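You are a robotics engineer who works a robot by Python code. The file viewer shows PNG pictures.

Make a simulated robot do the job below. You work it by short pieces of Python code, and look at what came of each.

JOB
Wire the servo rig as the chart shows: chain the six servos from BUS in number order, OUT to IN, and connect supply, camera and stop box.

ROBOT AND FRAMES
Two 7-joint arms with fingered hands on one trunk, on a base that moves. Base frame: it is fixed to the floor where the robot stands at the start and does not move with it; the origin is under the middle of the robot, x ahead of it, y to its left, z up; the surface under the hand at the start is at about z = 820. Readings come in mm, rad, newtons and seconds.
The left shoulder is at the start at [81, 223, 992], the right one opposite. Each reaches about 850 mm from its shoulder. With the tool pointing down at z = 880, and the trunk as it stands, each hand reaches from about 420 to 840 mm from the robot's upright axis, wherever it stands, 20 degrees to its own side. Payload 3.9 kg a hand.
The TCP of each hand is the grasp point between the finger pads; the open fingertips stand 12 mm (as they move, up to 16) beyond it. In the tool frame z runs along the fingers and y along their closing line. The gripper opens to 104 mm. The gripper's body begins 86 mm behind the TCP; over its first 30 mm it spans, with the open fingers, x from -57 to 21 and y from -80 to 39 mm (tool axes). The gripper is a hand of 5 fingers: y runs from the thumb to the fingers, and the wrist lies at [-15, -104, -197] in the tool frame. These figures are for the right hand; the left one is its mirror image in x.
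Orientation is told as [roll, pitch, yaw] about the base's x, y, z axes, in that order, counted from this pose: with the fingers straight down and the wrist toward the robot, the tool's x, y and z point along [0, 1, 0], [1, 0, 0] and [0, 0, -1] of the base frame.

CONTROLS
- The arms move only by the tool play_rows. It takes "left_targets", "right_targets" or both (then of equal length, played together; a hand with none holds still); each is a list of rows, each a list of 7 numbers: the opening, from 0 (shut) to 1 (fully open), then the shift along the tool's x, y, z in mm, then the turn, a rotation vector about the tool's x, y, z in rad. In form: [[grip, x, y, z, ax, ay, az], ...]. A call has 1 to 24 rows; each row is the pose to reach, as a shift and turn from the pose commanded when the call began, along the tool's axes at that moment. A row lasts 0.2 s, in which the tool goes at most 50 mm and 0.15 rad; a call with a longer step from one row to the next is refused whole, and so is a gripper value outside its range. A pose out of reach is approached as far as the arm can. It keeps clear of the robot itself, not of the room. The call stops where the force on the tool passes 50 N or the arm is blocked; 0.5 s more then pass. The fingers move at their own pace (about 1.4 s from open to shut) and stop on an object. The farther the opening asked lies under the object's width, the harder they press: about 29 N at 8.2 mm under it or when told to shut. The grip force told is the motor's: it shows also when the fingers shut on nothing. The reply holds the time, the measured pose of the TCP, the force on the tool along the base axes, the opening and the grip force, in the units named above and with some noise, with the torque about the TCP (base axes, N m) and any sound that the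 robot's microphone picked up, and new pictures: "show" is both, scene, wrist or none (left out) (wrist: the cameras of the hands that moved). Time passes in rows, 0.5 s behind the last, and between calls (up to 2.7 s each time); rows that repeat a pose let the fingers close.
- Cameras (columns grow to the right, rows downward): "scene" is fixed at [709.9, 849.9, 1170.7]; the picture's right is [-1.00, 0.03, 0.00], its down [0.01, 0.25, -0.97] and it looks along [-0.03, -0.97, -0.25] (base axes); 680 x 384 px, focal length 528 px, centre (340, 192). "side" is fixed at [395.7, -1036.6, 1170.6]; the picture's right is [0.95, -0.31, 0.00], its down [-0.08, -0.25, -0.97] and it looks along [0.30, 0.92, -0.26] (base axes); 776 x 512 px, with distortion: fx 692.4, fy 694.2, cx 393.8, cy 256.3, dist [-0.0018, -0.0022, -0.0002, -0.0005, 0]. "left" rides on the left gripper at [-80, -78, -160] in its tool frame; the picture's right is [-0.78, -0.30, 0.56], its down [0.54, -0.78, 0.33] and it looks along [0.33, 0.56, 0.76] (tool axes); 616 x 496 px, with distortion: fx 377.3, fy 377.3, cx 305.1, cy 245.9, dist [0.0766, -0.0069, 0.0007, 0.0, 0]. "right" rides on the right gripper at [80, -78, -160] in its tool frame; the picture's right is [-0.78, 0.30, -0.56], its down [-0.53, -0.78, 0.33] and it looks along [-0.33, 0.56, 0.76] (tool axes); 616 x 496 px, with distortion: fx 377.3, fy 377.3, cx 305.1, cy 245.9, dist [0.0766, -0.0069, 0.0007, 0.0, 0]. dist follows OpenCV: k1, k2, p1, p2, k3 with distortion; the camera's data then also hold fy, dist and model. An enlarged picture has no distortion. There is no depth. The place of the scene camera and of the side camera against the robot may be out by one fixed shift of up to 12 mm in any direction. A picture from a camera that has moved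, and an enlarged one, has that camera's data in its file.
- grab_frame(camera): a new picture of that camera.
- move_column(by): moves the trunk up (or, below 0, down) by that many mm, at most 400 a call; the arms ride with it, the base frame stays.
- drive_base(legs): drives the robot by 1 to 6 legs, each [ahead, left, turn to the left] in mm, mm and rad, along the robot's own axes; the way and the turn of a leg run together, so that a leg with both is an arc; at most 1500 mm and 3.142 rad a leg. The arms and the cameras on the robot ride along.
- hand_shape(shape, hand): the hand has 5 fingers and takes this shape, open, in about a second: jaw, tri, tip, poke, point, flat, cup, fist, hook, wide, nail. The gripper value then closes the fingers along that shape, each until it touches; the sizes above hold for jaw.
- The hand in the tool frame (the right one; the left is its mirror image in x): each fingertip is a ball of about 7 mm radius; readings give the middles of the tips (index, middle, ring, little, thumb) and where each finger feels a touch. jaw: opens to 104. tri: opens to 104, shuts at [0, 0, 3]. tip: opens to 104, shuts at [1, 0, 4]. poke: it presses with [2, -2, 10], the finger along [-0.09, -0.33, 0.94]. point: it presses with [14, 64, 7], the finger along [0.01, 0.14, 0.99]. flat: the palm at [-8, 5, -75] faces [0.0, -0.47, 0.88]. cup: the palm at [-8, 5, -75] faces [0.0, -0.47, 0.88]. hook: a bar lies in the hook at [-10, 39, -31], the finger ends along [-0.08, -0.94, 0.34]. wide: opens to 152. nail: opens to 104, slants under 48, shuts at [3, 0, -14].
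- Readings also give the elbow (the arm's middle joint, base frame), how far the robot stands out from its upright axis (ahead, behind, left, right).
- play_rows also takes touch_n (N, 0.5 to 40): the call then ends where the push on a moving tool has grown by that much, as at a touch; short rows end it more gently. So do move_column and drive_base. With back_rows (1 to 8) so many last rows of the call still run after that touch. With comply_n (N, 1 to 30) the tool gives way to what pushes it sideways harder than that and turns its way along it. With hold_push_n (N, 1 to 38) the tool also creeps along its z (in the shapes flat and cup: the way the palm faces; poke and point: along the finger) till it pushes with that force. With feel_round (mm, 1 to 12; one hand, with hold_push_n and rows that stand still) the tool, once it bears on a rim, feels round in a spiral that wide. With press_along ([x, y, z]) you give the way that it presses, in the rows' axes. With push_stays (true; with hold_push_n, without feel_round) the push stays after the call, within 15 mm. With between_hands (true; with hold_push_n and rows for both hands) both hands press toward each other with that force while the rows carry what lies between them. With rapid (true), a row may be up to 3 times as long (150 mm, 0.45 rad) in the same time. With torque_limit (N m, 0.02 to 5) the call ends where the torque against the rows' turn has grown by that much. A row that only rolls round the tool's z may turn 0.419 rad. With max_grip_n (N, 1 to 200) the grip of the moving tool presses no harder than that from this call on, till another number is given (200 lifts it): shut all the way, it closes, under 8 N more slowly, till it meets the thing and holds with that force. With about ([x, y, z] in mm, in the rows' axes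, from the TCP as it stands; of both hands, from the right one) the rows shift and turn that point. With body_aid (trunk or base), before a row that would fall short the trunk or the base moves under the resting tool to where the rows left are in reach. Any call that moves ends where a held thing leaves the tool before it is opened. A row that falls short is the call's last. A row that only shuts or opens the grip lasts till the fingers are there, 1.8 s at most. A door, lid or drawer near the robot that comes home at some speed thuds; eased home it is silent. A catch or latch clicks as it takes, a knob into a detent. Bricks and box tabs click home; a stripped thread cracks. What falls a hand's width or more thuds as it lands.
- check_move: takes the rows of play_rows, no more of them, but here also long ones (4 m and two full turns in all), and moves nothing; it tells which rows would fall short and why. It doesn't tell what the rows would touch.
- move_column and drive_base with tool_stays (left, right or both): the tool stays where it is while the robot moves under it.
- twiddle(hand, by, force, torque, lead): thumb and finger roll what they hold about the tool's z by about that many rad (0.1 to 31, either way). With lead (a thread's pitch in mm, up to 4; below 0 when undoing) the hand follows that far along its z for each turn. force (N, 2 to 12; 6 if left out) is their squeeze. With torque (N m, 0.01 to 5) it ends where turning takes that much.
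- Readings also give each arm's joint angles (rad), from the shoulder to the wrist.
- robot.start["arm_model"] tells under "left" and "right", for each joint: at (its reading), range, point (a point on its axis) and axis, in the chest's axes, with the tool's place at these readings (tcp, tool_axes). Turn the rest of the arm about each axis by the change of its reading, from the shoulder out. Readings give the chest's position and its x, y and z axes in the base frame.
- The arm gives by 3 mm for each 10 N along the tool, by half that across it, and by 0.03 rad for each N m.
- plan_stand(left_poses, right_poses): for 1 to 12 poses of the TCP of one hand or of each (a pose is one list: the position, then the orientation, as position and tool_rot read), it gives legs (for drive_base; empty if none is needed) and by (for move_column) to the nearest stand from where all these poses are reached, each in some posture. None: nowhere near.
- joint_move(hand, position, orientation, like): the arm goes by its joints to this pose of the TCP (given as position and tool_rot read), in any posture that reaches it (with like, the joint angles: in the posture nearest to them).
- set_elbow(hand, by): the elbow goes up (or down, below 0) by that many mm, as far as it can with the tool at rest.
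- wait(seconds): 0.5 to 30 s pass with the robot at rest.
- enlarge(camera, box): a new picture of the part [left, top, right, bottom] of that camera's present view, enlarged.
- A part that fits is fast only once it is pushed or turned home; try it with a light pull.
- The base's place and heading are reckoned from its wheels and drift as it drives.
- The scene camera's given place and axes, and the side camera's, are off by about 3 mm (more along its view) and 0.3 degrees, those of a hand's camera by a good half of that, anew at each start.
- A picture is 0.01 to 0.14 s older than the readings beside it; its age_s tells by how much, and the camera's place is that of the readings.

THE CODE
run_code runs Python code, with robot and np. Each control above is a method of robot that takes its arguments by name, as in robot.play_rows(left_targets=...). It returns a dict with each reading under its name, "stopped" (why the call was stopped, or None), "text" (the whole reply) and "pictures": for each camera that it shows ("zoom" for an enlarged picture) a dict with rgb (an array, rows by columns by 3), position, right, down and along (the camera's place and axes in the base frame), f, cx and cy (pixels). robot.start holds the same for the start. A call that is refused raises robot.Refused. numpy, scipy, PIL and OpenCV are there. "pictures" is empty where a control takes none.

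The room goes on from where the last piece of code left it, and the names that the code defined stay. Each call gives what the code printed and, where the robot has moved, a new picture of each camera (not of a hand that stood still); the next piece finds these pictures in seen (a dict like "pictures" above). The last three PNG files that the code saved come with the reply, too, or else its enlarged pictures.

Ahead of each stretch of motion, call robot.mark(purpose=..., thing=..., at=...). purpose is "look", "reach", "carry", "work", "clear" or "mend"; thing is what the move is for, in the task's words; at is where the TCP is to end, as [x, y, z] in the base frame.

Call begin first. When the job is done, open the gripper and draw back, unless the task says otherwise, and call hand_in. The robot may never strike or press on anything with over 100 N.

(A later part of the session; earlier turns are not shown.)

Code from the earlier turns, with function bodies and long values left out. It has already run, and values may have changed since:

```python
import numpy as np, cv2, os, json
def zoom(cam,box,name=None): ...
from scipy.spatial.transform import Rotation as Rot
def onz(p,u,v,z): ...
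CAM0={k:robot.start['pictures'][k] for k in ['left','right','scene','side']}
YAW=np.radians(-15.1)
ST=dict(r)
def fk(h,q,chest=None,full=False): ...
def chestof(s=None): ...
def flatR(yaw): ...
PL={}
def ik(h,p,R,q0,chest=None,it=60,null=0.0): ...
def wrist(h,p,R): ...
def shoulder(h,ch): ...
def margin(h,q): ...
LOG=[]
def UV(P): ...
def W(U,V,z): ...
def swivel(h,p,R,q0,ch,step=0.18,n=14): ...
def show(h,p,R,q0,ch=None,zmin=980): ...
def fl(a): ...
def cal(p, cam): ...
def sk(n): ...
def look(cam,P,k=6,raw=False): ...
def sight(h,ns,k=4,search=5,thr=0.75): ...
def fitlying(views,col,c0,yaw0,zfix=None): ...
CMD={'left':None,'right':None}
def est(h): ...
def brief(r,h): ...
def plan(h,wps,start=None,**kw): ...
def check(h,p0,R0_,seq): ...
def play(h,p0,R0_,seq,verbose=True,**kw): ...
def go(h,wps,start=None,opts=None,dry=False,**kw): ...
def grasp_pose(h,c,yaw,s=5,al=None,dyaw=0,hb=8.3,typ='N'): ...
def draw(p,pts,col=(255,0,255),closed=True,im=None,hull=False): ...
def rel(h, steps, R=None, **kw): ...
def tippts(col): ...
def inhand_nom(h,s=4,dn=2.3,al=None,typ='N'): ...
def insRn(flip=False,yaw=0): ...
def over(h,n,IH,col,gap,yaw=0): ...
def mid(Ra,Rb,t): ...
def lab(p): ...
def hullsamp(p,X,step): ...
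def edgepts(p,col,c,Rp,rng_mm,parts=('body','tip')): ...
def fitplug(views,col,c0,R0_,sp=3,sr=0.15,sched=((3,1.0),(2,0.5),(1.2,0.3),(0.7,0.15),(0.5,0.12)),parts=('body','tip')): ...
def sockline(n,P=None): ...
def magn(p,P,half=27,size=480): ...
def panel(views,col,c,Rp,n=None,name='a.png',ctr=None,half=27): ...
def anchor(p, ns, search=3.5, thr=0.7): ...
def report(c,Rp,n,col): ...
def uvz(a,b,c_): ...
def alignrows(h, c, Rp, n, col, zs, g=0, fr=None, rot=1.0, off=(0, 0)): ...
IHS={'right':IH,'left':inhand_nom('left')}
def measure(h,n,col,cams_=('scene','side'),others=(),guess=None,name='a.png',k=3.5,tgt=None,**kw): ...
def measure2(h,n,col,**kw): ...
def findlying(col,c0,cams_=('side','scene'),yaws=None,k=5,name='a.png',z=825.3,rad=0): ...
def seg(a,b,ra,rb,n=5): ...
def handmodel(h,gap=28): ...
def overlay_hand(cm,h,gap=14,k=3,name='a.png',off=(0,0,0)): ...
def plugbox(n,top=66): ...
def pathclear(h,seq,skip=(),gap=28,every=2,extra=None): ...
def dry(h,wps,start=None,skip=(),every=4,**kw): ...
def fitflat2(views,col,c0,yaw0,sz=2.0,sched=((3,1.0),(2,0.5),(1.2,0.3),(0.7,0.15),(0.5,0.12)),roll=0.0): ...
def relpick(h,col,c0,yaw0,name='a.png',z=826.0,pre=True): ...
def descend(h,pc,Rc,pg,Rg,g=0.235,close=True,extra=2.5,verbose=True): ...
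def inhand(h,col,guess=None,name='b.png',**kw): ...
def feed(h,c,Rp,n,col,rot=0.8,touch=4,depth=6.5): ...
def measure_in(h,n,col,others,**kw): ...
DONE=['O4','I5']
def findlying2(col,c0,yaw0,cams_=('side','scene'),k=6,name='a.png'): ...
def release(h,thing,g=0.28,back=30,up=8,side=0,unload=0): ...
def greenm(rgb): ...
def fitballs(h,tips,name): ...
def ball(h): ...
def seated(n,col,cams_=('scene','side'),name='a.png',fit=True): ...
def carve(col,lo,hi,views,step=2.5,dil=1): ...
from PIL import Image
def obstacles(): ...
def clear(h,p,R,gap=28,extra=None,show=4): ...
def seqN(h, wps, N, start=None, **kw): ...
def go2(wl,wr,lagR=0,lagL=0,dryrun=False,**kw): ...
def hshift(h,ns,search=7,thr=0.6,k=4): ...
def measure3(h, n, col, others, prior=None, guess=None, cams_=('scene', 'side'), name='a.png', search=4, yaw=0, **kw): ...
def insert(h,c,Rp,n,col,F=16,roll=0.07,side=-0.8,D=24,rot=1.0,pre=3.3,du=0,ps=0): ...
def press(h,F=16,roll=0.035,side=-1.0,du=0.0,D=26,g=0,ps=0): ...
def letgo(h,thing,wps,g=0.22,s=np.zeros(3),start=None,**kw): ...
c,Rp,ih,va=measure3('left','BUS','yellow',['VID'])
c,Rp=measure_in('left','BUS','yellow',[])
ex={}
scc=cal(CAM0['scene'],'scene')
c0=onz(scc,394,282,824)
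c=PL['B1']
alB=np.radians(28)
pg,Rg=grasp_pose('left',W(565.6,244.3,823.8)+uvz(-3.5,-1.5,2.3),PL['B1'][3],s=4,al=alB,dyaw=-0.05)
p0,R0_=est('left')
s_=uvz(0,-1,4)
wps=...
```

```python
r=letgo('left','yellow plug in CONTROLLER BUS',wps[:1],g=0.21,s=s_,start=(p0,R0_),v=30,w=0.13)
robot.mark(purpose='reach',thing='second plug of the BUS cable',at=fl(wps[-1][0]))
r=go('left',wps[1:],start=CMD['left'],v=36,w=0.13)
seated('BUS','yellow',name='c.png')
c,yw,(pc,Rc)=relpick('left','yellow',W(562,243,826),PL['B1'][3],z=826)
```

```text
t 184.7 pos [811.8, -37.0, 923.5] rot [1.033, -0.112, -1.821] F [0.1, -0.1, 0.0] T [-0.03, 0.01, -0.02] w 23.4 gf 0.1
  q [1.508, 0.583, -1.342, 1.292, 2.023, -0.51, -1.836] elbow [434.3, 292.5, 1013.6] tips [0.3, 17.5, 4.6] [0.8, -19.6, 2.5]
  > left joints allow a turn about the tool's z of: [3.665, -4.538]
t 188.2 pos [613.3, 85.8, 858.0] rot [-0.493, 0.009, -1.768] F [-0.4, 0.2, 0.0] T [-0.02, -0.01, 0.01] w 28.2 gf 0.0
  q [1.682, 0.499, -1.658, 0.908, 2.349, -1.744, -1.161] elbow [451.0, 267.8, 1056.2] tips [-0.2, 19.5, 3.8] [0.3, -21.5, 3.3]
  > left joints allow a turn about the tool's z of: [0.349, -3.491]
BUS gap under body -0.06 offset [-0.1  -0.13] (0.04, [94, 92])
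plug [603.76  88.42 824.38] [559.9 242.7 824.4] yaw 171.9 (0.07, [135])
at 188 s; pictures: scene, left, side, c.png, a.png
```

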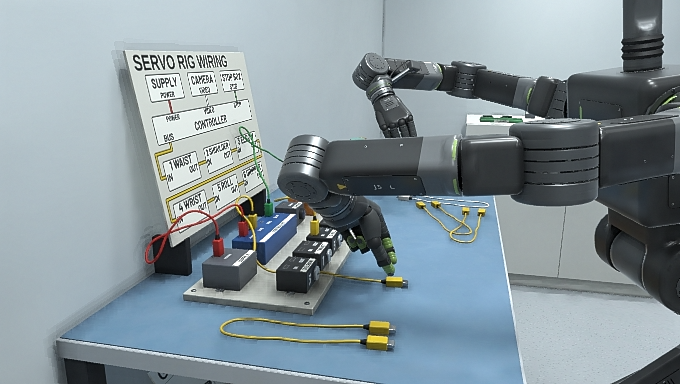

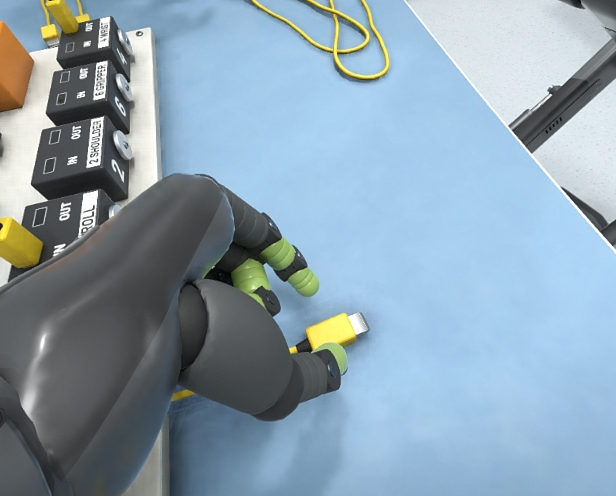

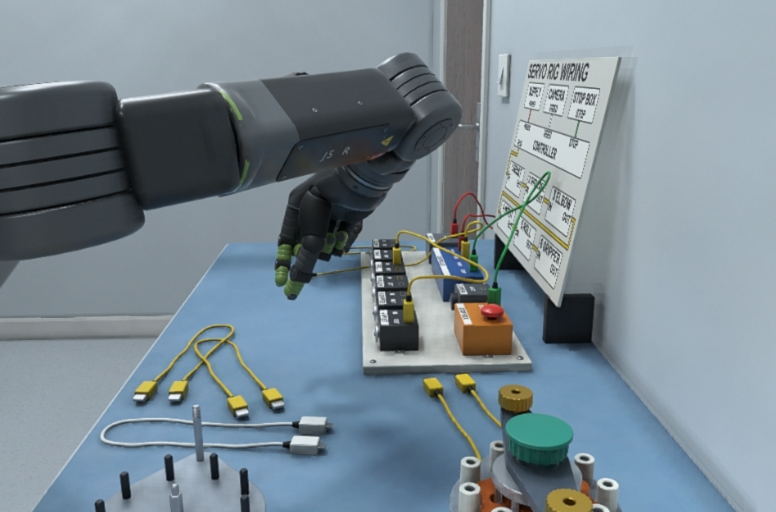

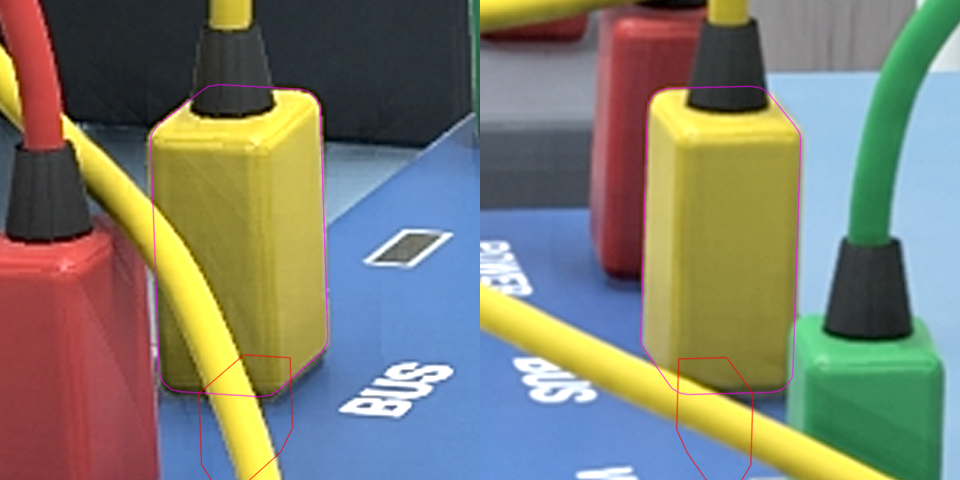

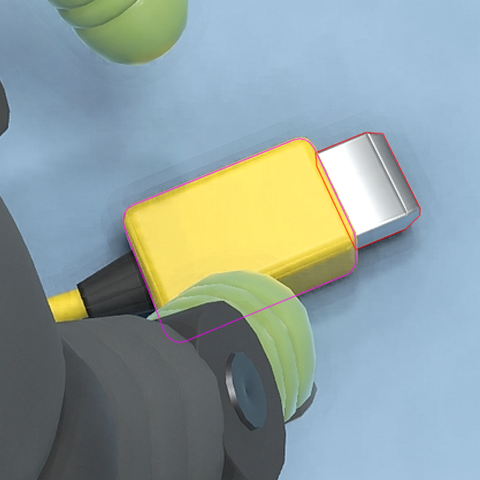

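```python
pg2,Rg2=grasp_pose('left',c+uvz(0,0.4,1.0),yw,s=4,al=alB,dyaw=-0.03);print(pg2-pc)
robot.mark(purpose='reach',thing='second plug of the BUS cable',at=fl(pg2))
r=descend('left',pc,Rc,pg2,Rg2,g=0.23)
IHS['left']=inhand('left','yellow',guess=inhand_nom('left',al=alB))
IHn=inhand_nom('left',s=4,al=alB)
pi_,Ri=over('left','I1',IHn,'yellow',10);pi_=pi_+np.array([-2.6,-3.5,2])
p0,R0_=est('left')
wps=[(p0+uvz(5,5,60),mid(R0_,Ri,0.15),0),(W(650,275,955),mid(R0_,Ri,0.65),0),(pi_+uvz(0,6,35),Ri,0),(pi_,Ri,0)]
seq=dry('left',wps,v=33,w=0.12)
p,R=over('left','I1',IHn,'yellow',-9);print(clear('left',p,R,16,ex))
```

```text
[ -0.66   1.4  -25.59]
t 192.6 pos [614.9, 88.5, 831.3] rot [-0.494, -0.009, -1.747] F [-0.2, -0.2, 0.1] T [-0.04, 0.02, 0.01] w 13.3 gf 13.1
  q [1.655, 0.506, -1.691, 0.899, 2.368, -1.698, -1.197] elbow [453.7, 267.7, 1047.7] tips [-0.6, 13.1, 4.2] [-3.0, -13.1, 1.9]
  > left_touch: [[-1.1, 7.8, 3.6], -, -, -, [-1.9, -7.1, 2.8]]
  > left joints allow a turn about the tool's z of: [0.349, -3.665]
  > a touch in row 11; it went on from row 12
in hand [-4.05  0.88 10.16] rot vs 40deg grasp [  6.85 -11.87  -7.56] (0.05, [104])
17 rows; every row is in reach
0 [614.  90. 841.] [ 1.67  0.53 -1.68  0.94  2.36 -1.68 -1.19] m 0.33 el [ 449.  277. 1049.] err 0.0 0.0
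4 [641.  94. 909.] [ 1.81  0.72 -1.6   1.25  2.27 -1.44 -1.25] m 0.56 el [ 415.  330. 1087.] err 0.0 0.0
8 [686.  94. 943.] [ 1.81  0.85 -1.51  1.42  2.15 -1.15 -1.43] m 0.71 el [ 387.  362. 1087.] err 0.0 0.0
12 [729.  70. 946.] [ 1.68  0.92 -1.44  1.58  2.04 -0.74 -1.66] m 0.83 el [ 372.  377. 1059.] err 0.0 0.0
16 [749.  46. 905.] [ 1.48  0.89 -1.4   1.61  2.   -0.45 -1.89] m 0.86 el [ 372.  372. 1017.] err 0.0 0.0
clear [('servo1', 29.2, 16, [-1, -14, 5]), ('table', 30.5, 0, [28, 24, -32]), ('plate', 30.8, 0, [44, 14, -42]), ('servo3', 35.4, 16, [-1, -14, 5]), ('plugI5', 37.0, 16, [-2, 23, -15]), ('servo5', 50.0, 16, [-2, 21, -9])]
[('servo1', 8.4, [-1, -15, 5]), ('servo3', 15.6, [-1, -15, 5]), ('plugI5', 32.8, [11, 32, -28]), ('servo5', 36.8, [-4, 31, -34])]
at 193 s; pictures: scene, left, side, b.png
```

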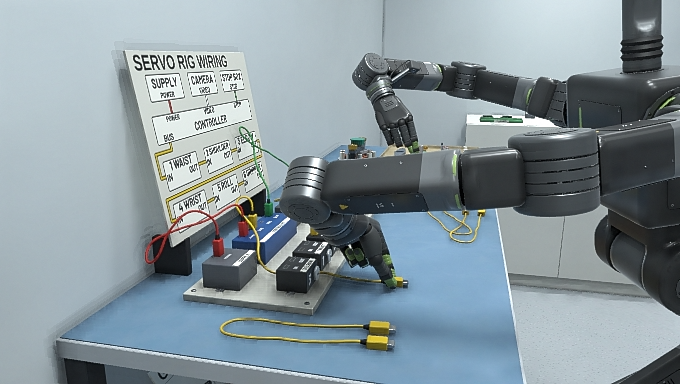

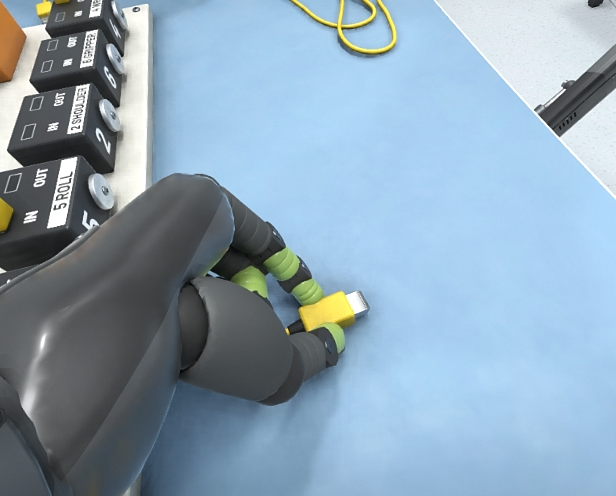

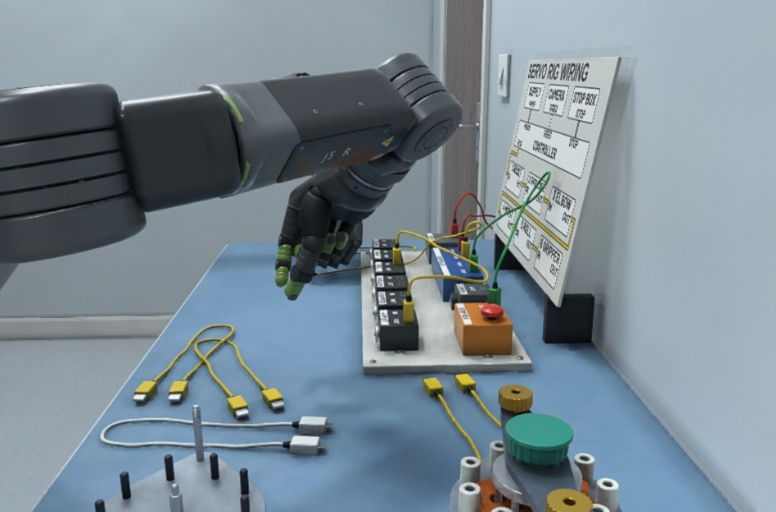

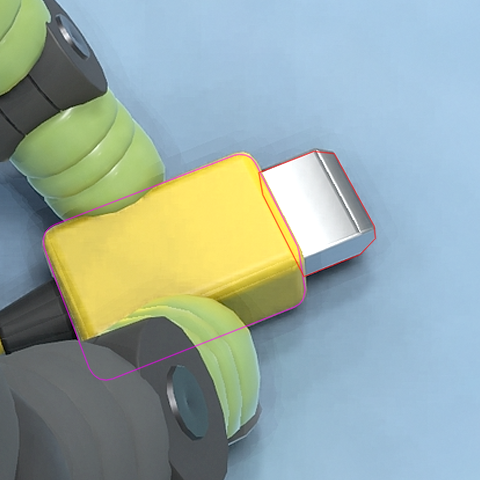

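```python
wps=[(p0+uvz(3,5,70),mid(R0_,Ri,0.15),0),(W(635,268,980),mid(R0_,Ri,0.65),0),(pi_+uvz(0,4,45),Ri,0),(pi_,Ri,0)]
robot.mark(purpose='carry',thing='yellow plug to 1 WAIST IN',at=fl(pi_))
r=go('left',wps,v=33,w=0.12)
IHS['left']=inhand('left','yellow')
c,Rp,ih,va=measure3('left','I1','yellow',['O1','O3'],prior=[2.8,2.8,-1.5])
```

```text
t 196.5 pos [749.3, 44.2, 906.2] rot [1.085, 0.007, -1.834] F [-0.2, 0.1, -0.1] T [0.0, 0.0, 0.01] w 12.9 gf 13.2
  q [1.478, 0.894, -1.389, 1.621, 1.963, -0.456, -1.864] elbow [373.6, 377.3, 1016.6] tips [-1.2, 12.7, 2.5] [-1.2, -13.0, 2.6]
  > left_touch: [[-1.9, 8.1, 3.6], -, -, -, [-0.8, -7.3, 2.8]]
  > left joints allow a turn about the tool's z of: [3.665, -4.712]
in hand [-3.76 -0.1   9.93] rot vs 40deg grasp [  1.42 -17.72  -1.88] (0.04, [90])
anchor ([0.2, 0.1, 0.4], {'I1': 0.72, 'O1': 0.77}) shift [ 2.96  2.86 -1.11] fit (0.09, [85, 90, 77]) moved [ 0.41 -0.65 -0.12]
tip - socket (u,v,z) [-0.14 -1.75 10.85] tilt about (u,v,z) deg [-0.61  2.78  2.7 ]
in hand [-3.59  0.43 10.49] [  1.7  -15.    -2.25]
at 196 s; pictures: scene, left, side, b.png, a.png
```

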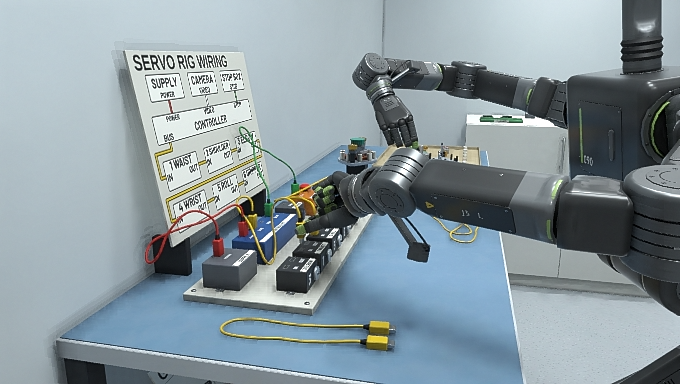

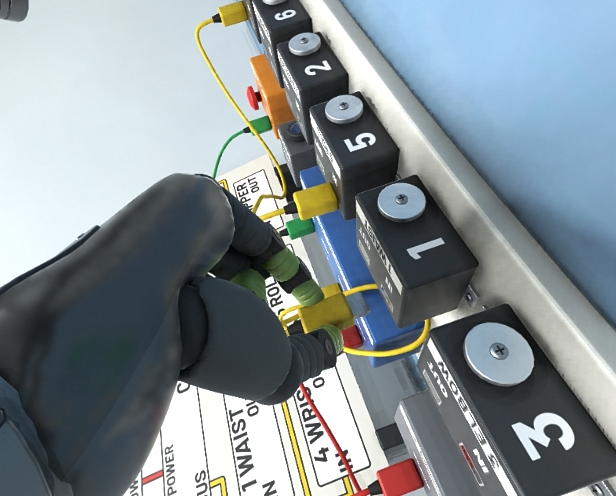

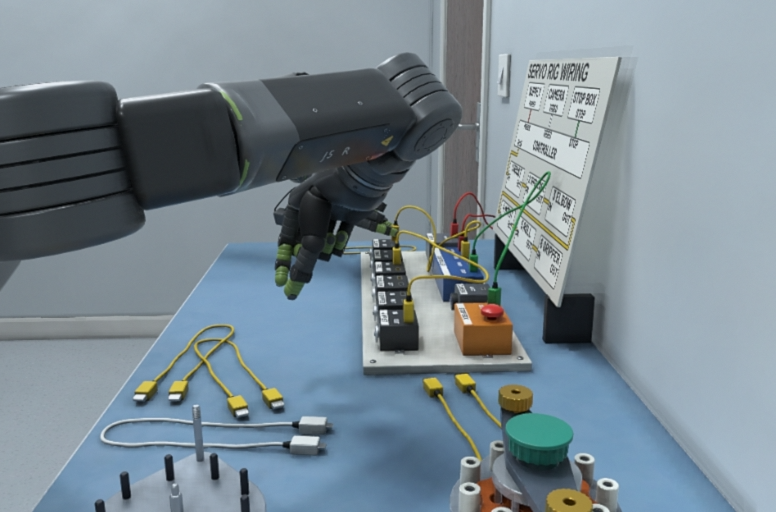

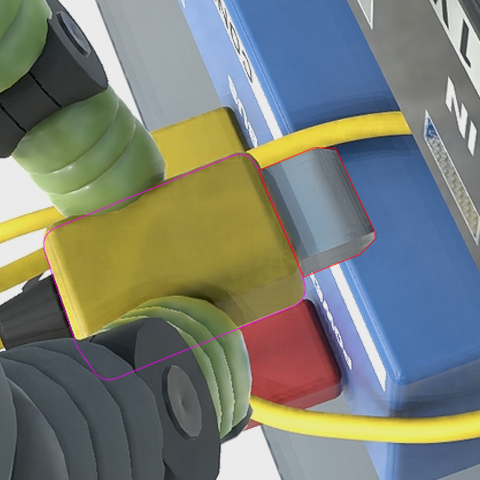

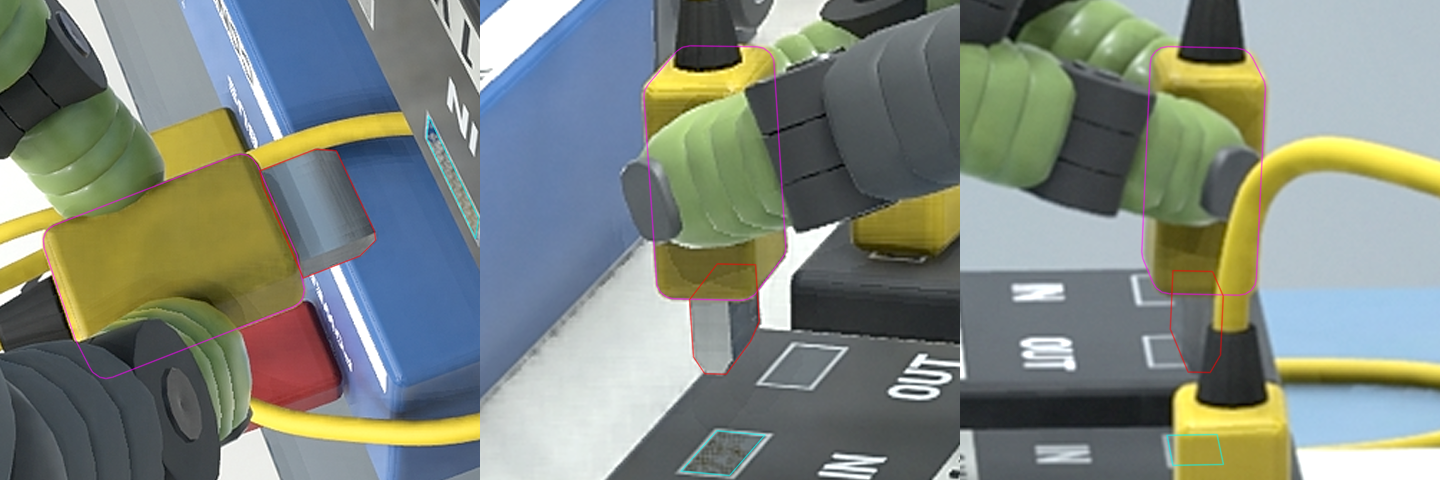

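```python
cI1,RpI1,ihI1=c,Rp,ih
seated('I5','yellow',cams_=('scene','side'),name='a.png')
seated('O4','yellow',cams_=('scene','side'),name='b.png')
z1=look('left',sk('I5')+[0,0,6],6);z2=look('left',sk('O4')+[0,0,6],6)
Image.fromarray(np.hstack([z1['rgb'][:490],z2['rgb'][:490]])).save('c.png')
```

```text
I5 gap under body 0.04 offset [-0.39 -0.64] (0.03, [25, 117])
O4 gap under body -0.23 offset [0.09 0.01] (0.02, [0, 126])
at 196 s; pictures: a.png, b.png, c.png
```

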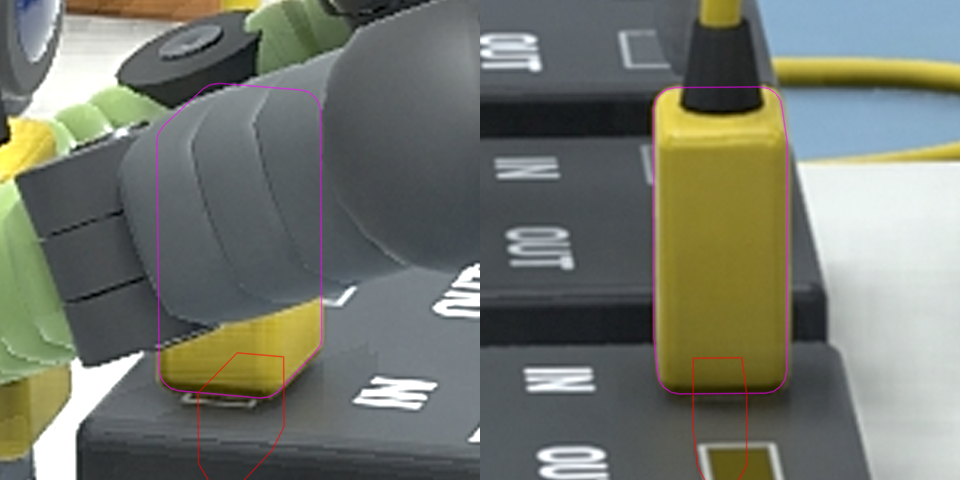

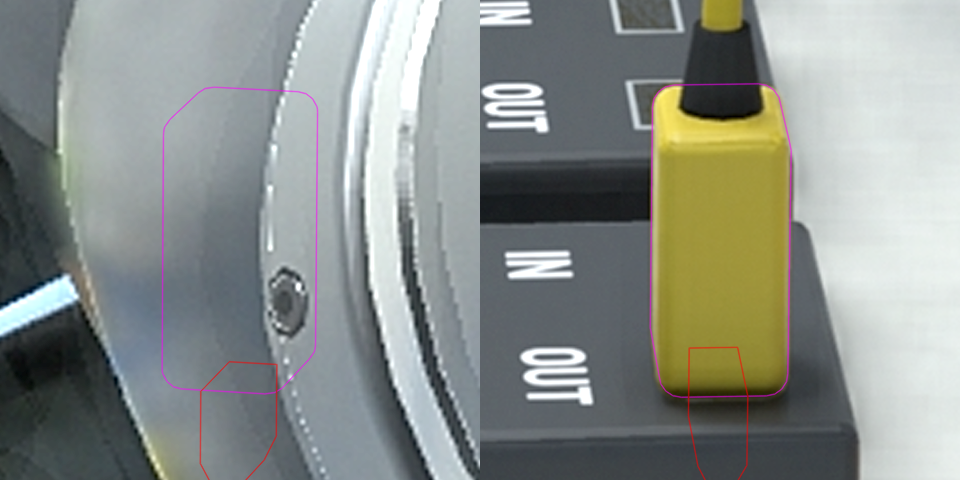

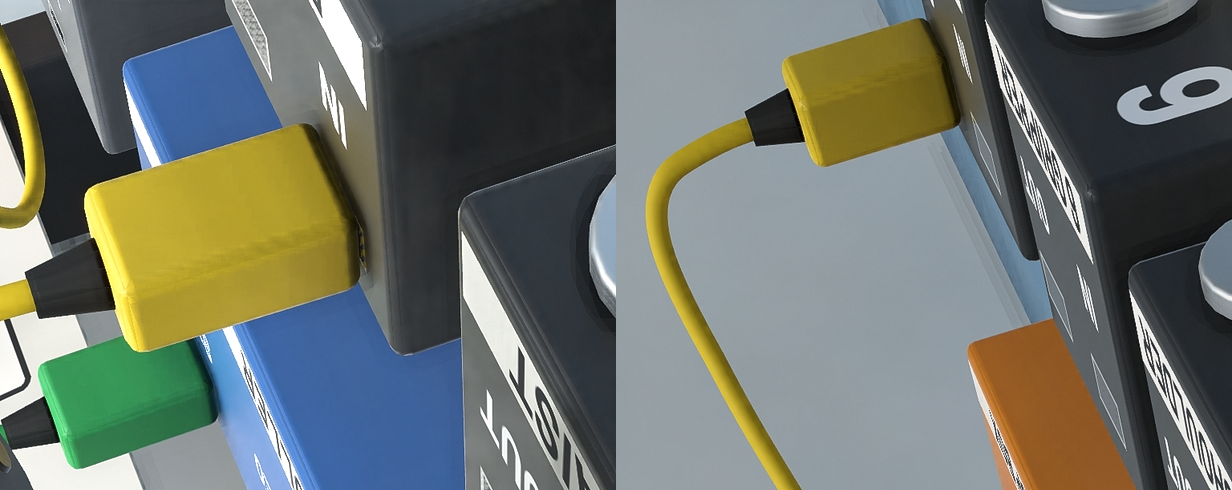

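```python
IHS['left']=ihI1
r=rel('left',alignrows('left',cI1,RpI1,'I1','yellow',[8.5,5,2.3],fr=[0.5,0.9],rot=0.8))
c,Rp,ih,va=measure3('left','I1','yellow',['O1','O3'])
```

```text
t 197.5 pos [750.2, 46.0, 896.7] rot [1.124, 0.016, -1.867] F [-1.1, -0.1, -0.6] T [-0.03, 0.01, -0.01] w 12.9 gf 13.0
  q [1.401, 0.895, -1.321, 1.609, 2.025, -0.466, -2.009] elbow [364.2, 373.9, 998.9] tips [-1.2, 12.7, 2.5] [-1.2, -13.0, 2.6]
  > left_touch: [[-0.8, 7.8, 2.7], -, -, -, [-1.5, -8.0, 3.2]]
  > left joints allow a turn about the tool's z of: [3.665, -2.967]
anchor ([-1.1, -1.1, 0.4], {'I1': 0.41, 'O1': 0.65}) shift [ 1.85  1.74 -0.67] fit (0.08, [94, 88, 76]) moved [-0.26  0.18  0.04]
tip - socket (u,v,z) [-0.53 -0.33  2.35] tilt about (u,v,z) deg [-0.06  0.47 -0.04]
in hand [-3.69  0.33 10.2 ] [  0.92 -14.79  -1.65]
at 197 s; pictures: scene, left, side, a.png
```

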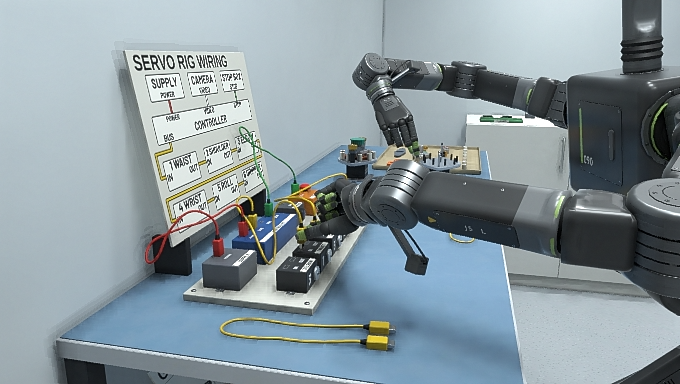

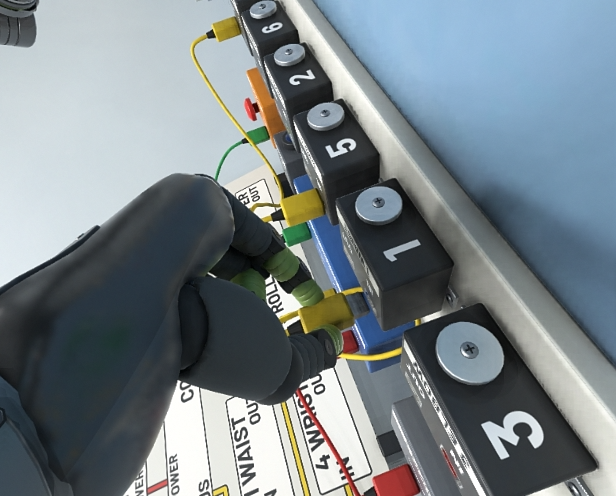

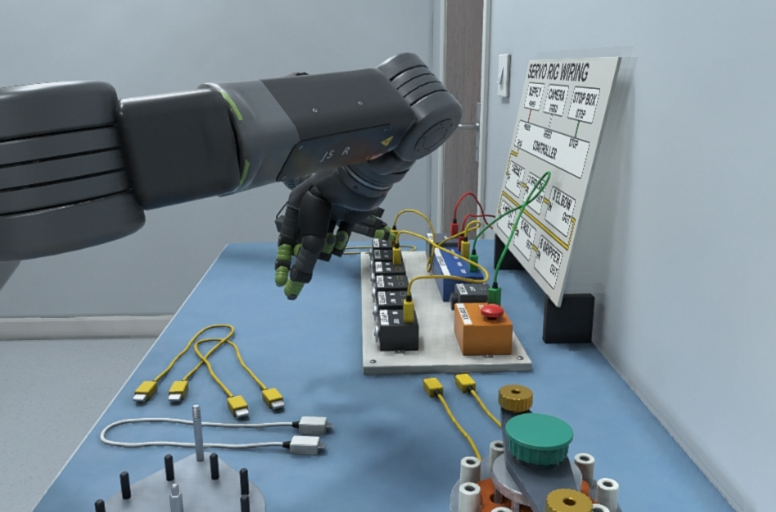

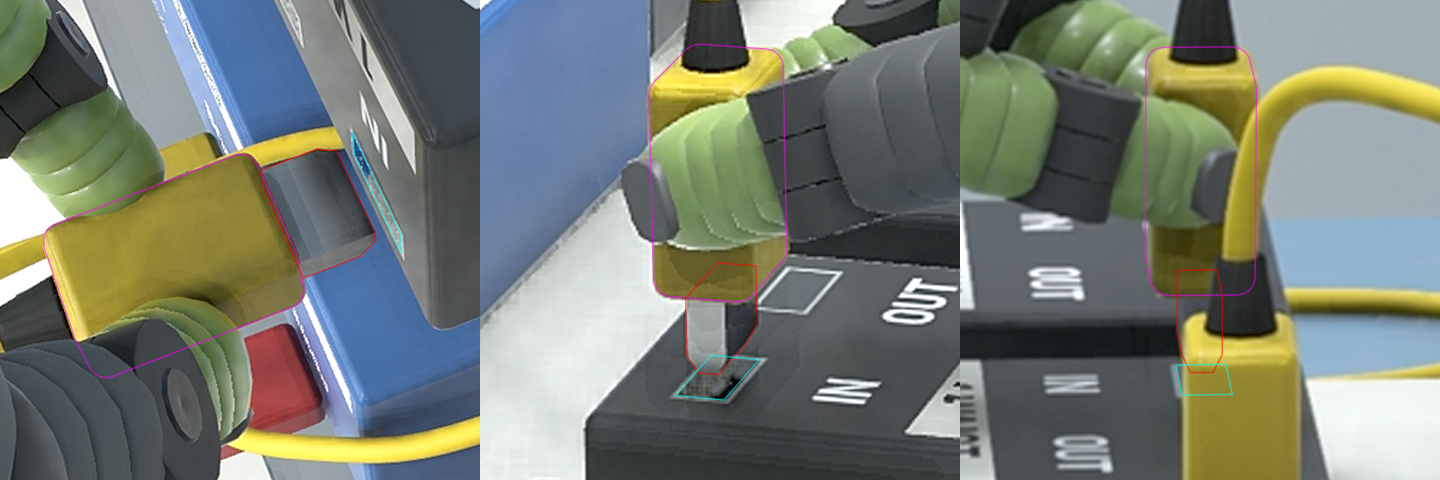

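```python
IHS['left']=ih
r=insert('left',c,Rp,'I1','yellow',F=14,roll=0.05,rot=0)
seated('I1','yellow',cams_=('scene','side'))
```

```text
STOPPED: stopped in row 15 (left hand): the force on the tool changed by as much as was asked; the commanded pose now lies on the row's line, as far along as the tool got
t 201.0 pos [749.1, 47.0, 883.6] rot [1.129, -0.041, -1.865] F [0.6, 0.4, 5.3] T [0.0, -0.02, 0.01] w 11.0 gf 28.3
  q [1.307, 0.881, -1.246, 1.576, 2.108, -0.468, -2.115] elbow [365.0, 364.9, 980.9] tips [-1.2, 12.7, 2.5] [-0.2, -11.9, 2.4]
  > left_touch: [[-0.8, 9.0, 4.1], -, -, -, [-1.4, -6.9, 1.9]]
  > left joints allow a turn about the tool's z of: [3.84, -2.618]
  > heard: snap
  > stopped in row 15 (left hand): the force on the tool changed by as much as was asked; the commanded pose now lies on the row's line, as far along as the tool got
I1 gap under body -0.61 offset [-0.03 -0.44] (0.07, [49, 38])
at 201 s; pictures: scene, left, side, a.png
```

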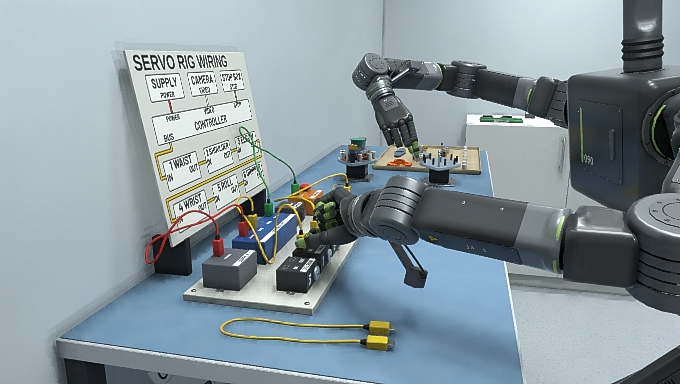

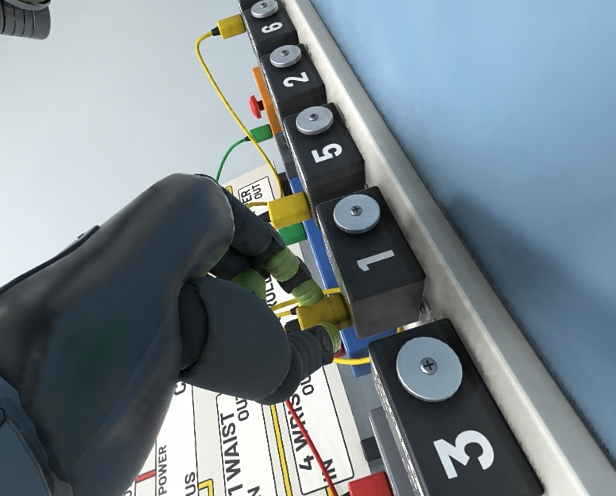

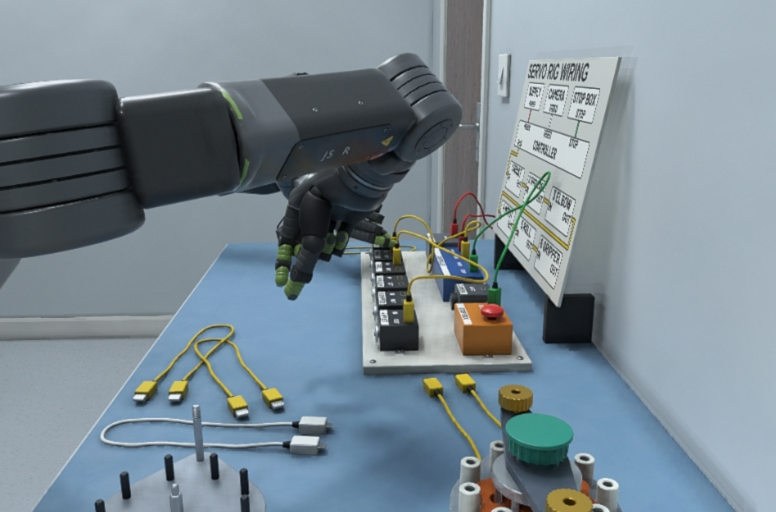

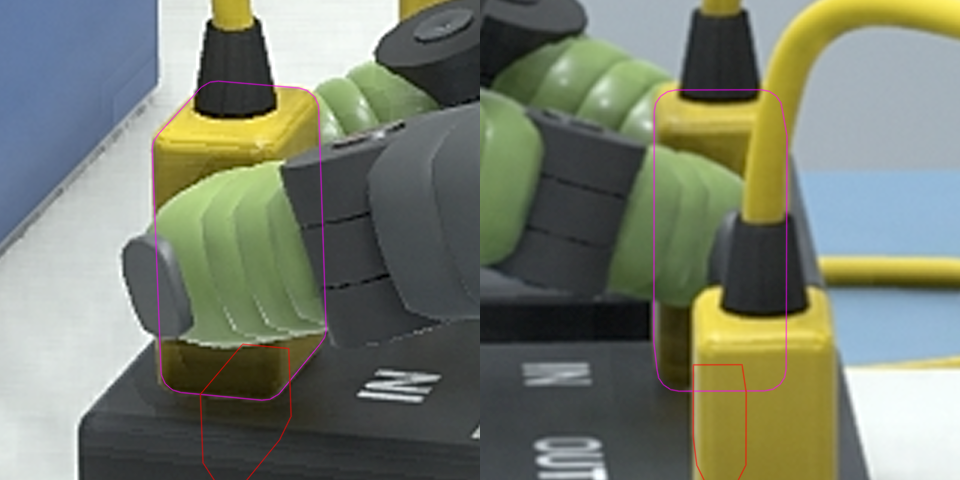

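```python
DONE.append('I1')
ex={}
for n in DONE: ex.update(plugbox(n))
a=zoom('right',[215,130,345,235],'a.png');b=zoom('right',[100,125,400,395],'b.png')
```

```text
at 201 s; pictures: 836_zoom.png, 837_zoom.png
```

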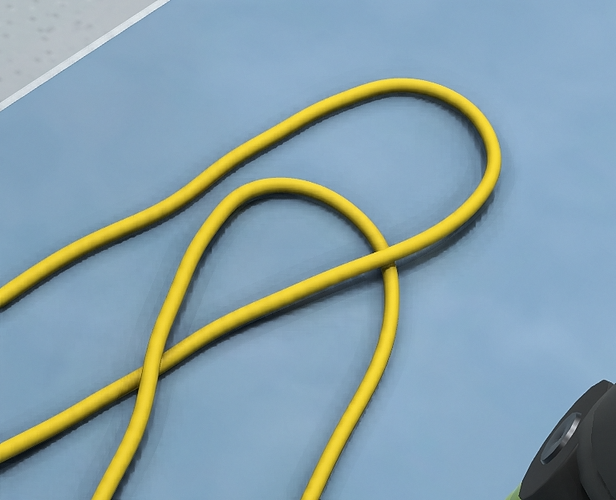

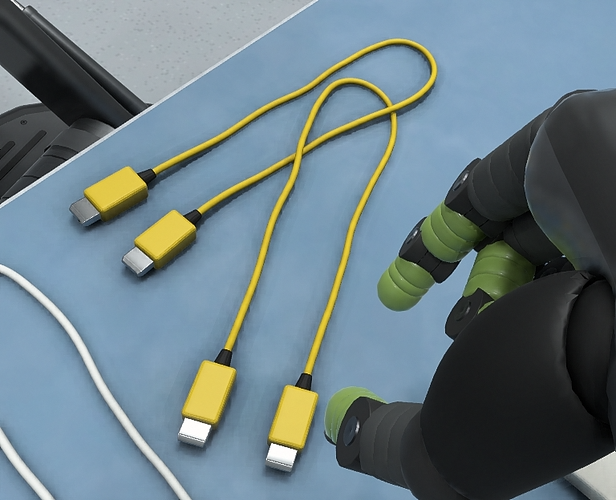

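```python
seenh={}
for l in [robot.start]+LOG:
    if 'chest position' in l:
        cp,cR=chestof(l);key=int(cp[2]//15)
        if key not in seenh:
            b=[v for k,v in l.items() if k.startswith('robot x')]
            seenh[key]=1;print(l.get('t'),cp,np.degrees(Rot.from_matrix(cR).as_euler('xyz')),b,{k:v for k,v in l.items() if k.startswith('trunk') or k.startswith('stands')})
print([k for k in ST.keys()])
print(LOG[-1]['text'])
```

```text
0.0 [  45.3   -0.3 1001.8] [ 0.06 14.55  0.02] [[-1.3, 0.1, 0.003]] {'trunk travel left (down, up)': [-125.0, 266.0], 'stands out': [668.0, 439.0, 414.0, 587.0]}
3.2 [  -8.1   -1.5 1140.3] [0.07 4.03 0.01] [[-1.3, 0.1, 0.003]] {'trunk travel left (down, up)': [-255.0, 136.0], 'stands out': [661.0, 391.0, 362.0, 578.0]}
10.0 [  96.6  -95.6 1139.5] [ 0.07  4.01 -0.09] [[101.8, -93.9, -0.003]] {'trunk travel left (down, up)': [-255.0, 136.0], 'stands out': [660.0, 391.0, 362.0, 578.0]}
11.6 [ 122.4  -96.3 1055.1] [ 0.07  9.71 -0.08] [[101.8, -93.9, -0.003]] {'trunk travel left (down, up)': [-175.0, 216.0], 'stands out': [658.0, 424.0, 377.0, 583.0]}
30.9 [ 121.5  -95.4 1065. ] [ 0.05  9.14 -0.09] [[101.8, -93.9, -0.003]] {'trunk travel left (down, up)': [-180.0, 211.0], 'stands out': [660.0, 421.0, 379.0, 567.0]}
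['stopped', 'text', 't', 'left_position', 'left_tool_rot', 'left_force', 'left_ft_torque', 'left_gripper_width', 'left_grip_force', 'left_shape', 'left_fingertips', 'left_joint angles', 'left_elbow', 'right_position', 'right_tool_rot', 'right_force', 'right_ft_torque', 'right_gripper_width', 'right_grip_force', 'right_shape', 'right_fingertips', 'right_joint angles', 'right_elbow', 'trunk travel left (down, up)', 'robot x, y, heading', 'stands out', 'chest position', 'chest axes', 'pictures', 'stops so far', 'stopped in leg 1', "right joints allow a turn about the tool's z of", 'a touch in row 9; it went on from row 13', 'right_touch', 'stopped in row 6 (right hand)', 'left_mean force', 'right_mean force', 'stopped in row 8 (right hand)', 'heard', 'stopped in row 9 (right hand)', 'stopped in row 10 (right hand)', 'stopped in row 11 (right hand)', "left joints allow a turn about the tool's z of", 'left_touch', 'a touch in row 11; it went on from row 12', 'stopped in row 16 (left hand)', 'stopped in row 14 (left hand)', 'stopped in row 19 (left hand)', 'a touch in row 12; it went on from row 13', 'stopped in row 17 (right hand)', 'a touch in row 10; it went on from row 12', 'stopped in row 17 (left hand)', 'stopped in row 15 (left hand)']
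t: 201.0
left_position: [749.1, 47.0, 883.6]
left_tool_rot: [1.129, -0.041, -1.865]
left_force: [0.6, 0.4, 5.3]
left_ft_torque: [0.0, -0.02, 0.01]
left_gripper_width: 11.0
left_grip_force: 28.3
left_shape: tip
left_fingertips: [[-1.2, 12.7, 2.5], [7.9, -1.9, -59.1], [25.1, -3.9, -65.1], [36.7, -5.8, -70.1], [-0.2, -11.9, 2.4]]
left_touch: [[-0.8, 9.0, 4.1], -, -, -, [-1.4, -6.9, 1.9]]
left_joint angles: [1.307, 0.881, -1.246, 1.576, 2.108, -0.468, -2.115]
left_elbow: [365.0, 364.9, 980.9]
right_position: [508.8, -359.9, 957.4]
right_tool_rot: [0.389, -0.003, 1.657]
right_force: [-0.1, -0.3, 0.3]
right_ft_torque: [0.0, -0.01, 0.03]
right_gripper_width: 27.6
right_grip_force: 0.0
right_shape: tip
right_fingertips: [[0.2, 19.4, 3.8], [-8.3, -4.5, -46.6], [-24.1, -6.7, -56.0], [-35.4, -7.5, -62.0], [-0.1, -20.7, 3.6]]
right_joint angles: [1.99, 1.037, -1.74, 1.567, 2.449, -1.641, -0.953]
right_elbow: [332.7, -590.3, 1112.9]
left joints allow a turn about the tool's z of: [3.84, -2.618]
trunk travel left (down, up): [-189.0, 202.0]
robot x, y, heading: [101.8, -93.9, -0.003]
stands out: [664.0, 419.0, 538.0, 564.0]
chest position: [117.1, -95.1, 1071.3]
chest axes: [[0.989, -0.0015, -0.1479], [0.0015, 1.0, 0.0004], [0.1479, -0.0006, 0.989]]
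heard: snap
stops so far: 1
stopped in row 15 (left hand): the force on the tool changed by as much as was asked; the commanded pose now lies on the row's line, as far along as the tool got
at 201 s; pictures: none, as the robot has not moved
```

```python
def chestat(dx=0,dy=0,dth=0,z=1067):
    x=np.interp(z,[1002,1055,1065,1071,1140],[46.6,20.6,19.7,15.3,-6]);b=np.interp(z,[1002,1055,1065,1140],[14.55,9.71,9.14,4.02])
    Rz=flatR(dth-0.003);return np.array([101.8+dx,-93.9+dy,0])+Rz@np.array([x,-1,z]),Rz@Rot.from_euler('y',b,degrees=True).as_matrix()
def bestq(h,p,R,ch,q0,zmin=1000):
    q,ep,er=ik(h,p,R,q0,ch,100)
    if ep>1 or er>0.01: return None
    out=[(margin(h,a),a,fk(h,a,ch,True)[2][3]) for a in swivel(h,p,R,q,ch,n=8)];out=[o for o in out if o[2][2]>zmin]
    return max(out,key=lambda o:o[0]) if out else None
def pk(h,u,v,y,al=28,dy=0): return grasp_pose(h,W(u,v,826.5),YAW+np.radians(y),al=np.radians(al),s=4,dyaw=dy)
def insp(h,n,al=28): return over(h,n,inhand_nom(h,al=np.radians(al)),'yellow',-6)
PS={'W1':(pk('right',612,-272,-7,33),[2.13,0.79,-2.28,2.26,1.26,-1.82,-2.7]),'C2':(pk('right',528,-226,-65,24),[2.2,0.9,-2.1,1.9,2.1,-1.8,-2]),'D1':(pk('right',457,-187,-90,24),[2.2,0.9,-2.1,1.9,2.3,-1.8,-1.7]),
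 'C1':(pk('right',562,-211,-110,24),[2.2,0.9,-2.1,1.6,2.3,-1.7,-1.5]),'D2':(pk('right',440,-170,-140,24),[2.2,0.9,-2.1,1.7,2.4,-1.7,-1.2])}
for n in('VID','I3','I6'): PS[n]=(insp('right',n,33 if n=='VID' else 26),[1.6,0.3,-1.5,1.3,1.0,-0.7,0.8])
for st_ in[(0,0,0,1067),(0,0,0,1140),(-50,0,0,1067),(-50,0,0,1140),(-40,40,0,1100),(0,50,0,1100)]:
    ch=chestat(*st_);print(st_)
    for k,((p,R),q0) in PS.items():
        b=bestq('right',p,R,ch,q0,980);print('   ',k,np.linalg.norm(wrist('right',p,R)-shoulder('right',ch)).round(),None if b is None else (round(b[0],2),b[1],b[2].round()))
```

```text
(0, 0, 0, 1067)
    W1 296.0 (np.float64(0.17), array([ 2.11,  0.76, -2.3 ,  2.29,  1.21, -1.84, -2.64]), array([ 389., -534., 1143.]))
    C2 392.0 (np.float64(0.25), array([ 2.16,  0.52, -2.31,  1.93,  2.15, -1.65, -2.07]), array([ 426., -467., 1173.]))
    D1 377.0 (np.float64(0.44), array([ 2.01,  0.6 , -2.1 ,  1.99,  2.29, -1.57, -1.58]), array([ 427., -490., 1131.]))
    C1 478.0 (np.float64(0.31), array([ 1.97,  0.68, -2.11,  1.55,  2.35, -1.7 , -1.69]), array([ 415., -511., 1115.]))
    D2 364.0 (np.float64(0.47), array([ 1.86,  0.97, -1.92,  2.04,  2.31, -1.3 , -1.01]), array([ 356., -577., 1082.]))
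    VID 529.0 (np.float64(0.67), array([ 1.68,  0.27, -1.65,  1.28,  0.63, -0.63, -0.12]), array([ 477., -386., 1044.]))
    I3 575.0 (np.float64(0.14), array([ 1.55, -0.26, -1.58,  0.98,  0.27, -0.84,  0.04]), array([ 463., -214., 1008.]))
    I6 363.0 (np.float64(0.47), array([ 1.8 ,  0.67, -1.92,  2.05,  0.14, -0.89,  0.38]), array([ 423., -508., 1076.]))
(0, 0, 0, 1140)
    W1 344.0 (np.float64(0.18), array([ 1.73,  0.75, -2.22,  2.12,  1.  , -1.83, -2.67]), array([ 382., -529., 1148.]))
    C2 431.0 (np.float64(0.34), array([ 1.81,  0.51, -2.23,  1.76,  1.97, -1.66, -2.08]), array([ 423., -464., 1175.]))
    D1 418.0 (np.float64(0.41), array([ 1.66,  0.59, -2.02,  1.82,  2.09, -1.6 , -1.61]), array([ 415., -484., 1134.]))
    C1 515.0 (np.float64(0.39), array([ 1.73,  0.58, -2.17,  1.36,  2.31, -1.62, -1.82]), array([ 415., -483., 1153.]))
    D2 405.0 (np.float64(0.64), array([ 1.48,  0.91, -1.79,  1.88,  2.15, -1.3 , -1.09]), array([ 346., -564., 1100.]))
    VID 564.0 (np.float64(0.59), array([ 1.36,  0.19, -1.48,  1.06,  0.51, -0.52, -0.29]), array([ 445., -359., 1049.]))
    I3 607.0 (np.float64(0.04), array([ 1.33, -0.36, -1.61,  0.69,  0.12, -0.63,  0.09]), array([ 418., -185., 1045.]))
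    I6 407.0 (np.float64(0.64), array([ 1.52,  0.62, -1.92,  1.87, -0.07, -0.81,  0.46]), array([ 406., -494., 1099.]))
(-50, 0, 0, 1067)
    W1 344.0 (np.float64(0.22), array([ 2.1 ,  0.72, -2.28,  2.12,  1.2 , -1.79, -2.77]), array([ 349., -522., 1144.]))
    C2 440.0 (np.float64(0.25), array([ 2.13,  0.45, -2.32,  1.72,  2.15, -1.71, -2.2 ]), array([ 388., -448., 1168.]))
    D1 426.0 (np.float64(0.35), array([ 1.99,  0.55, -2.1 ,  1.79,  2.3 , -1.65, -1.69]), array([ 387., -473., 1129.]))
    C1 527.0 (np.float64(0.26), array([ 2.02,  0.5 , -2.31,  1.29,  2.49, -1.72, -1.89]), array([ 391., -462., 1135.]))
    D2 413.0 (np.float64(0.55), array([ 1.69,  0.9 , -1.69,  1.84,  2.27, -1.46, -1.02]), array([ 325., -562., 1051.]))
    VID 576.0 (np.float64(0.55), array([ 1.67,  0.15, -1.64,  0.97,  0.85, -0.49, -0.38]), array([ 433., -347., 1043.]))
    I3 613.0 None
    I6 411.0 (np.float64(0.66), array([ 1.78,  0.63, -1.88,  1.86,  0.19, -0.75,  0.32]), array([ 382., -495., 1071.]))
(-50, 0, 0, 1140)
    W1 390.0 (np.float64(0.21), array([ 1.85,  0.62, -2.36,  1.94,  1.1 , -1.65, -2.73]), array([ 354., -496., 1181.]))
    C2 478.0 (np.float64(0.29), array([ 1.78,  0.44, -2.22,  1.55,  1.97, -1.72, -2.22]), array([ 383., -444., 1169.]))
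    D1 464.0 (np.float64(0.39), array([ 1.76,  0.46, -2.18,  1.62,  2.22, -1.57, -1.81]), array([ 382., -449., 1164.]))
    C1 564.0 (np.float64(0.27), array([ 1.68,  0.45, -2.16,  1.06,  2.33, -1.73, -1.94]), array([ 385., -445., 1139.]))
    D2 453.0 (np.float64(0.61), array([ 1.47,  0.81, -1.75,  1.67,  2.19, -1.4 , -1.16]), array([ 317., -542., 1095.]))
    VID 610.0 (np.float64(0.42), array([ 1.42,  0.02, -1.55,  0.65,  0.92, -0.33, -0.64]), array([ 402., -303., 1066.]))
    I3 645.0 None
    I6 453.0 (np.float64(0.84), array([ 1.37,  0.59, -1.68,  1.67,  0.03, -0.66,  0.21]), array([ 354., -484., 1061.]))
(-40, 40, 0, 1100)
    W1 353.0 (np.float64(0.19), array([ 2.02,  0.8 , -2.37,  2.09,  1.07, -1.7 , -2.81]), array([ 333., -503., 1161.]))
    C2 442.0 (np.float64(0.22), array([ 1.93,  0.61, -2.2 ,  1.72,  1.95, -1.78, -2.21]), array([ 377., -452., 1151.]))
    D1 427.0 (np.float64(0.37), array([ 1.91,  0.63, -2.16,  1.78,  2.2 , -1.63, -1.78]), array([ 375., -456., 1147.]))
    C1 536.0 (np.float64(0.24), array([ 1.83,  0.61, -2.15,  1.24,  2.3 , -1.77, -1.91]), array([ 381., -451., 1126.]))
    D2 424.0 (np.float64(0.56), array([ 1.75,  0.94, -1.94,  1.8 ,  2.3 , -1.4 , -1.21]), array([ 311., -532., 1103.]))
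    VID 571.0 (np.float64(0.64), array([ 1.49,  0.24, -1.47,  1.01,  0.78, -0.48, -0.52]), array([ 422., -336., 1035.]))
    I3 595.0 (np.float64(0.17), array([ 1.45, -0.23, -1.56,  0.81,  0.25, -0.64, -0.03]), array([ 411., -184., 1024.]))
    I6 413.0 (np.float64(0.67), array([ 1.64,  0.73, -1.86,  1.84,  0.08, -0.67,  0.32]), array([ 361., -481., 1079.]))
(0, 50, 0, 1100)
    W1 315.0 (np.float64(0.16), array([ 1.91,  0.96, -2.24,  2.23,  0.95, -1.84, -2.82]), array([ 341., -528., 1129.]))
    C2 402.0 (np.float64(0.25), array([ 1.95,  0.7 , -2.22,  1.89,  1.93, -1.76, -2.12]), array([ 399., -466., 1154.]))
    D1 387.0 (np.float64(0.38), array([ 1.93,  0.71, -2.18,  1.95,  2.17, -1.59, -1.71]), array([ 398., -469., 1148.]))
    C1 498.0 (np.float64(0.29), array([ 1.88,  0.73, -2.17,  1.45,  2.28, -1.71, -1.84]), array([ 397., -473., 1133.]))
    D2 387.0 (np.float64(0.56), array([ 1.78,  1.05, -1.97,  1.95,  2.26, -1.36, -1.18]), array([ 322., -543., 1104.]))
    VID 530.0 (np.float64(0.77), array([ 1.57,  0.36, -1.65,  1.28,  0.6 , -0.52, -0.16]), array([ 455., -366., 1059.]))
    I3 558.0 (np.float64(0.29), array([ 1.45, -0.11, -1.59,  1.1 ,  0.19, -0.81,  0.07]), array([ 459., -211., 1021.]))
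    I6 374.0 (np.float64(0.51), array([ 1.65,  0.81, -1.9 ,  2.  ,  0.02, -0.74,  0.36]), array([ 383., -492., 1082.]))
at 201 s; pictures: none, as the robot has not moved
```

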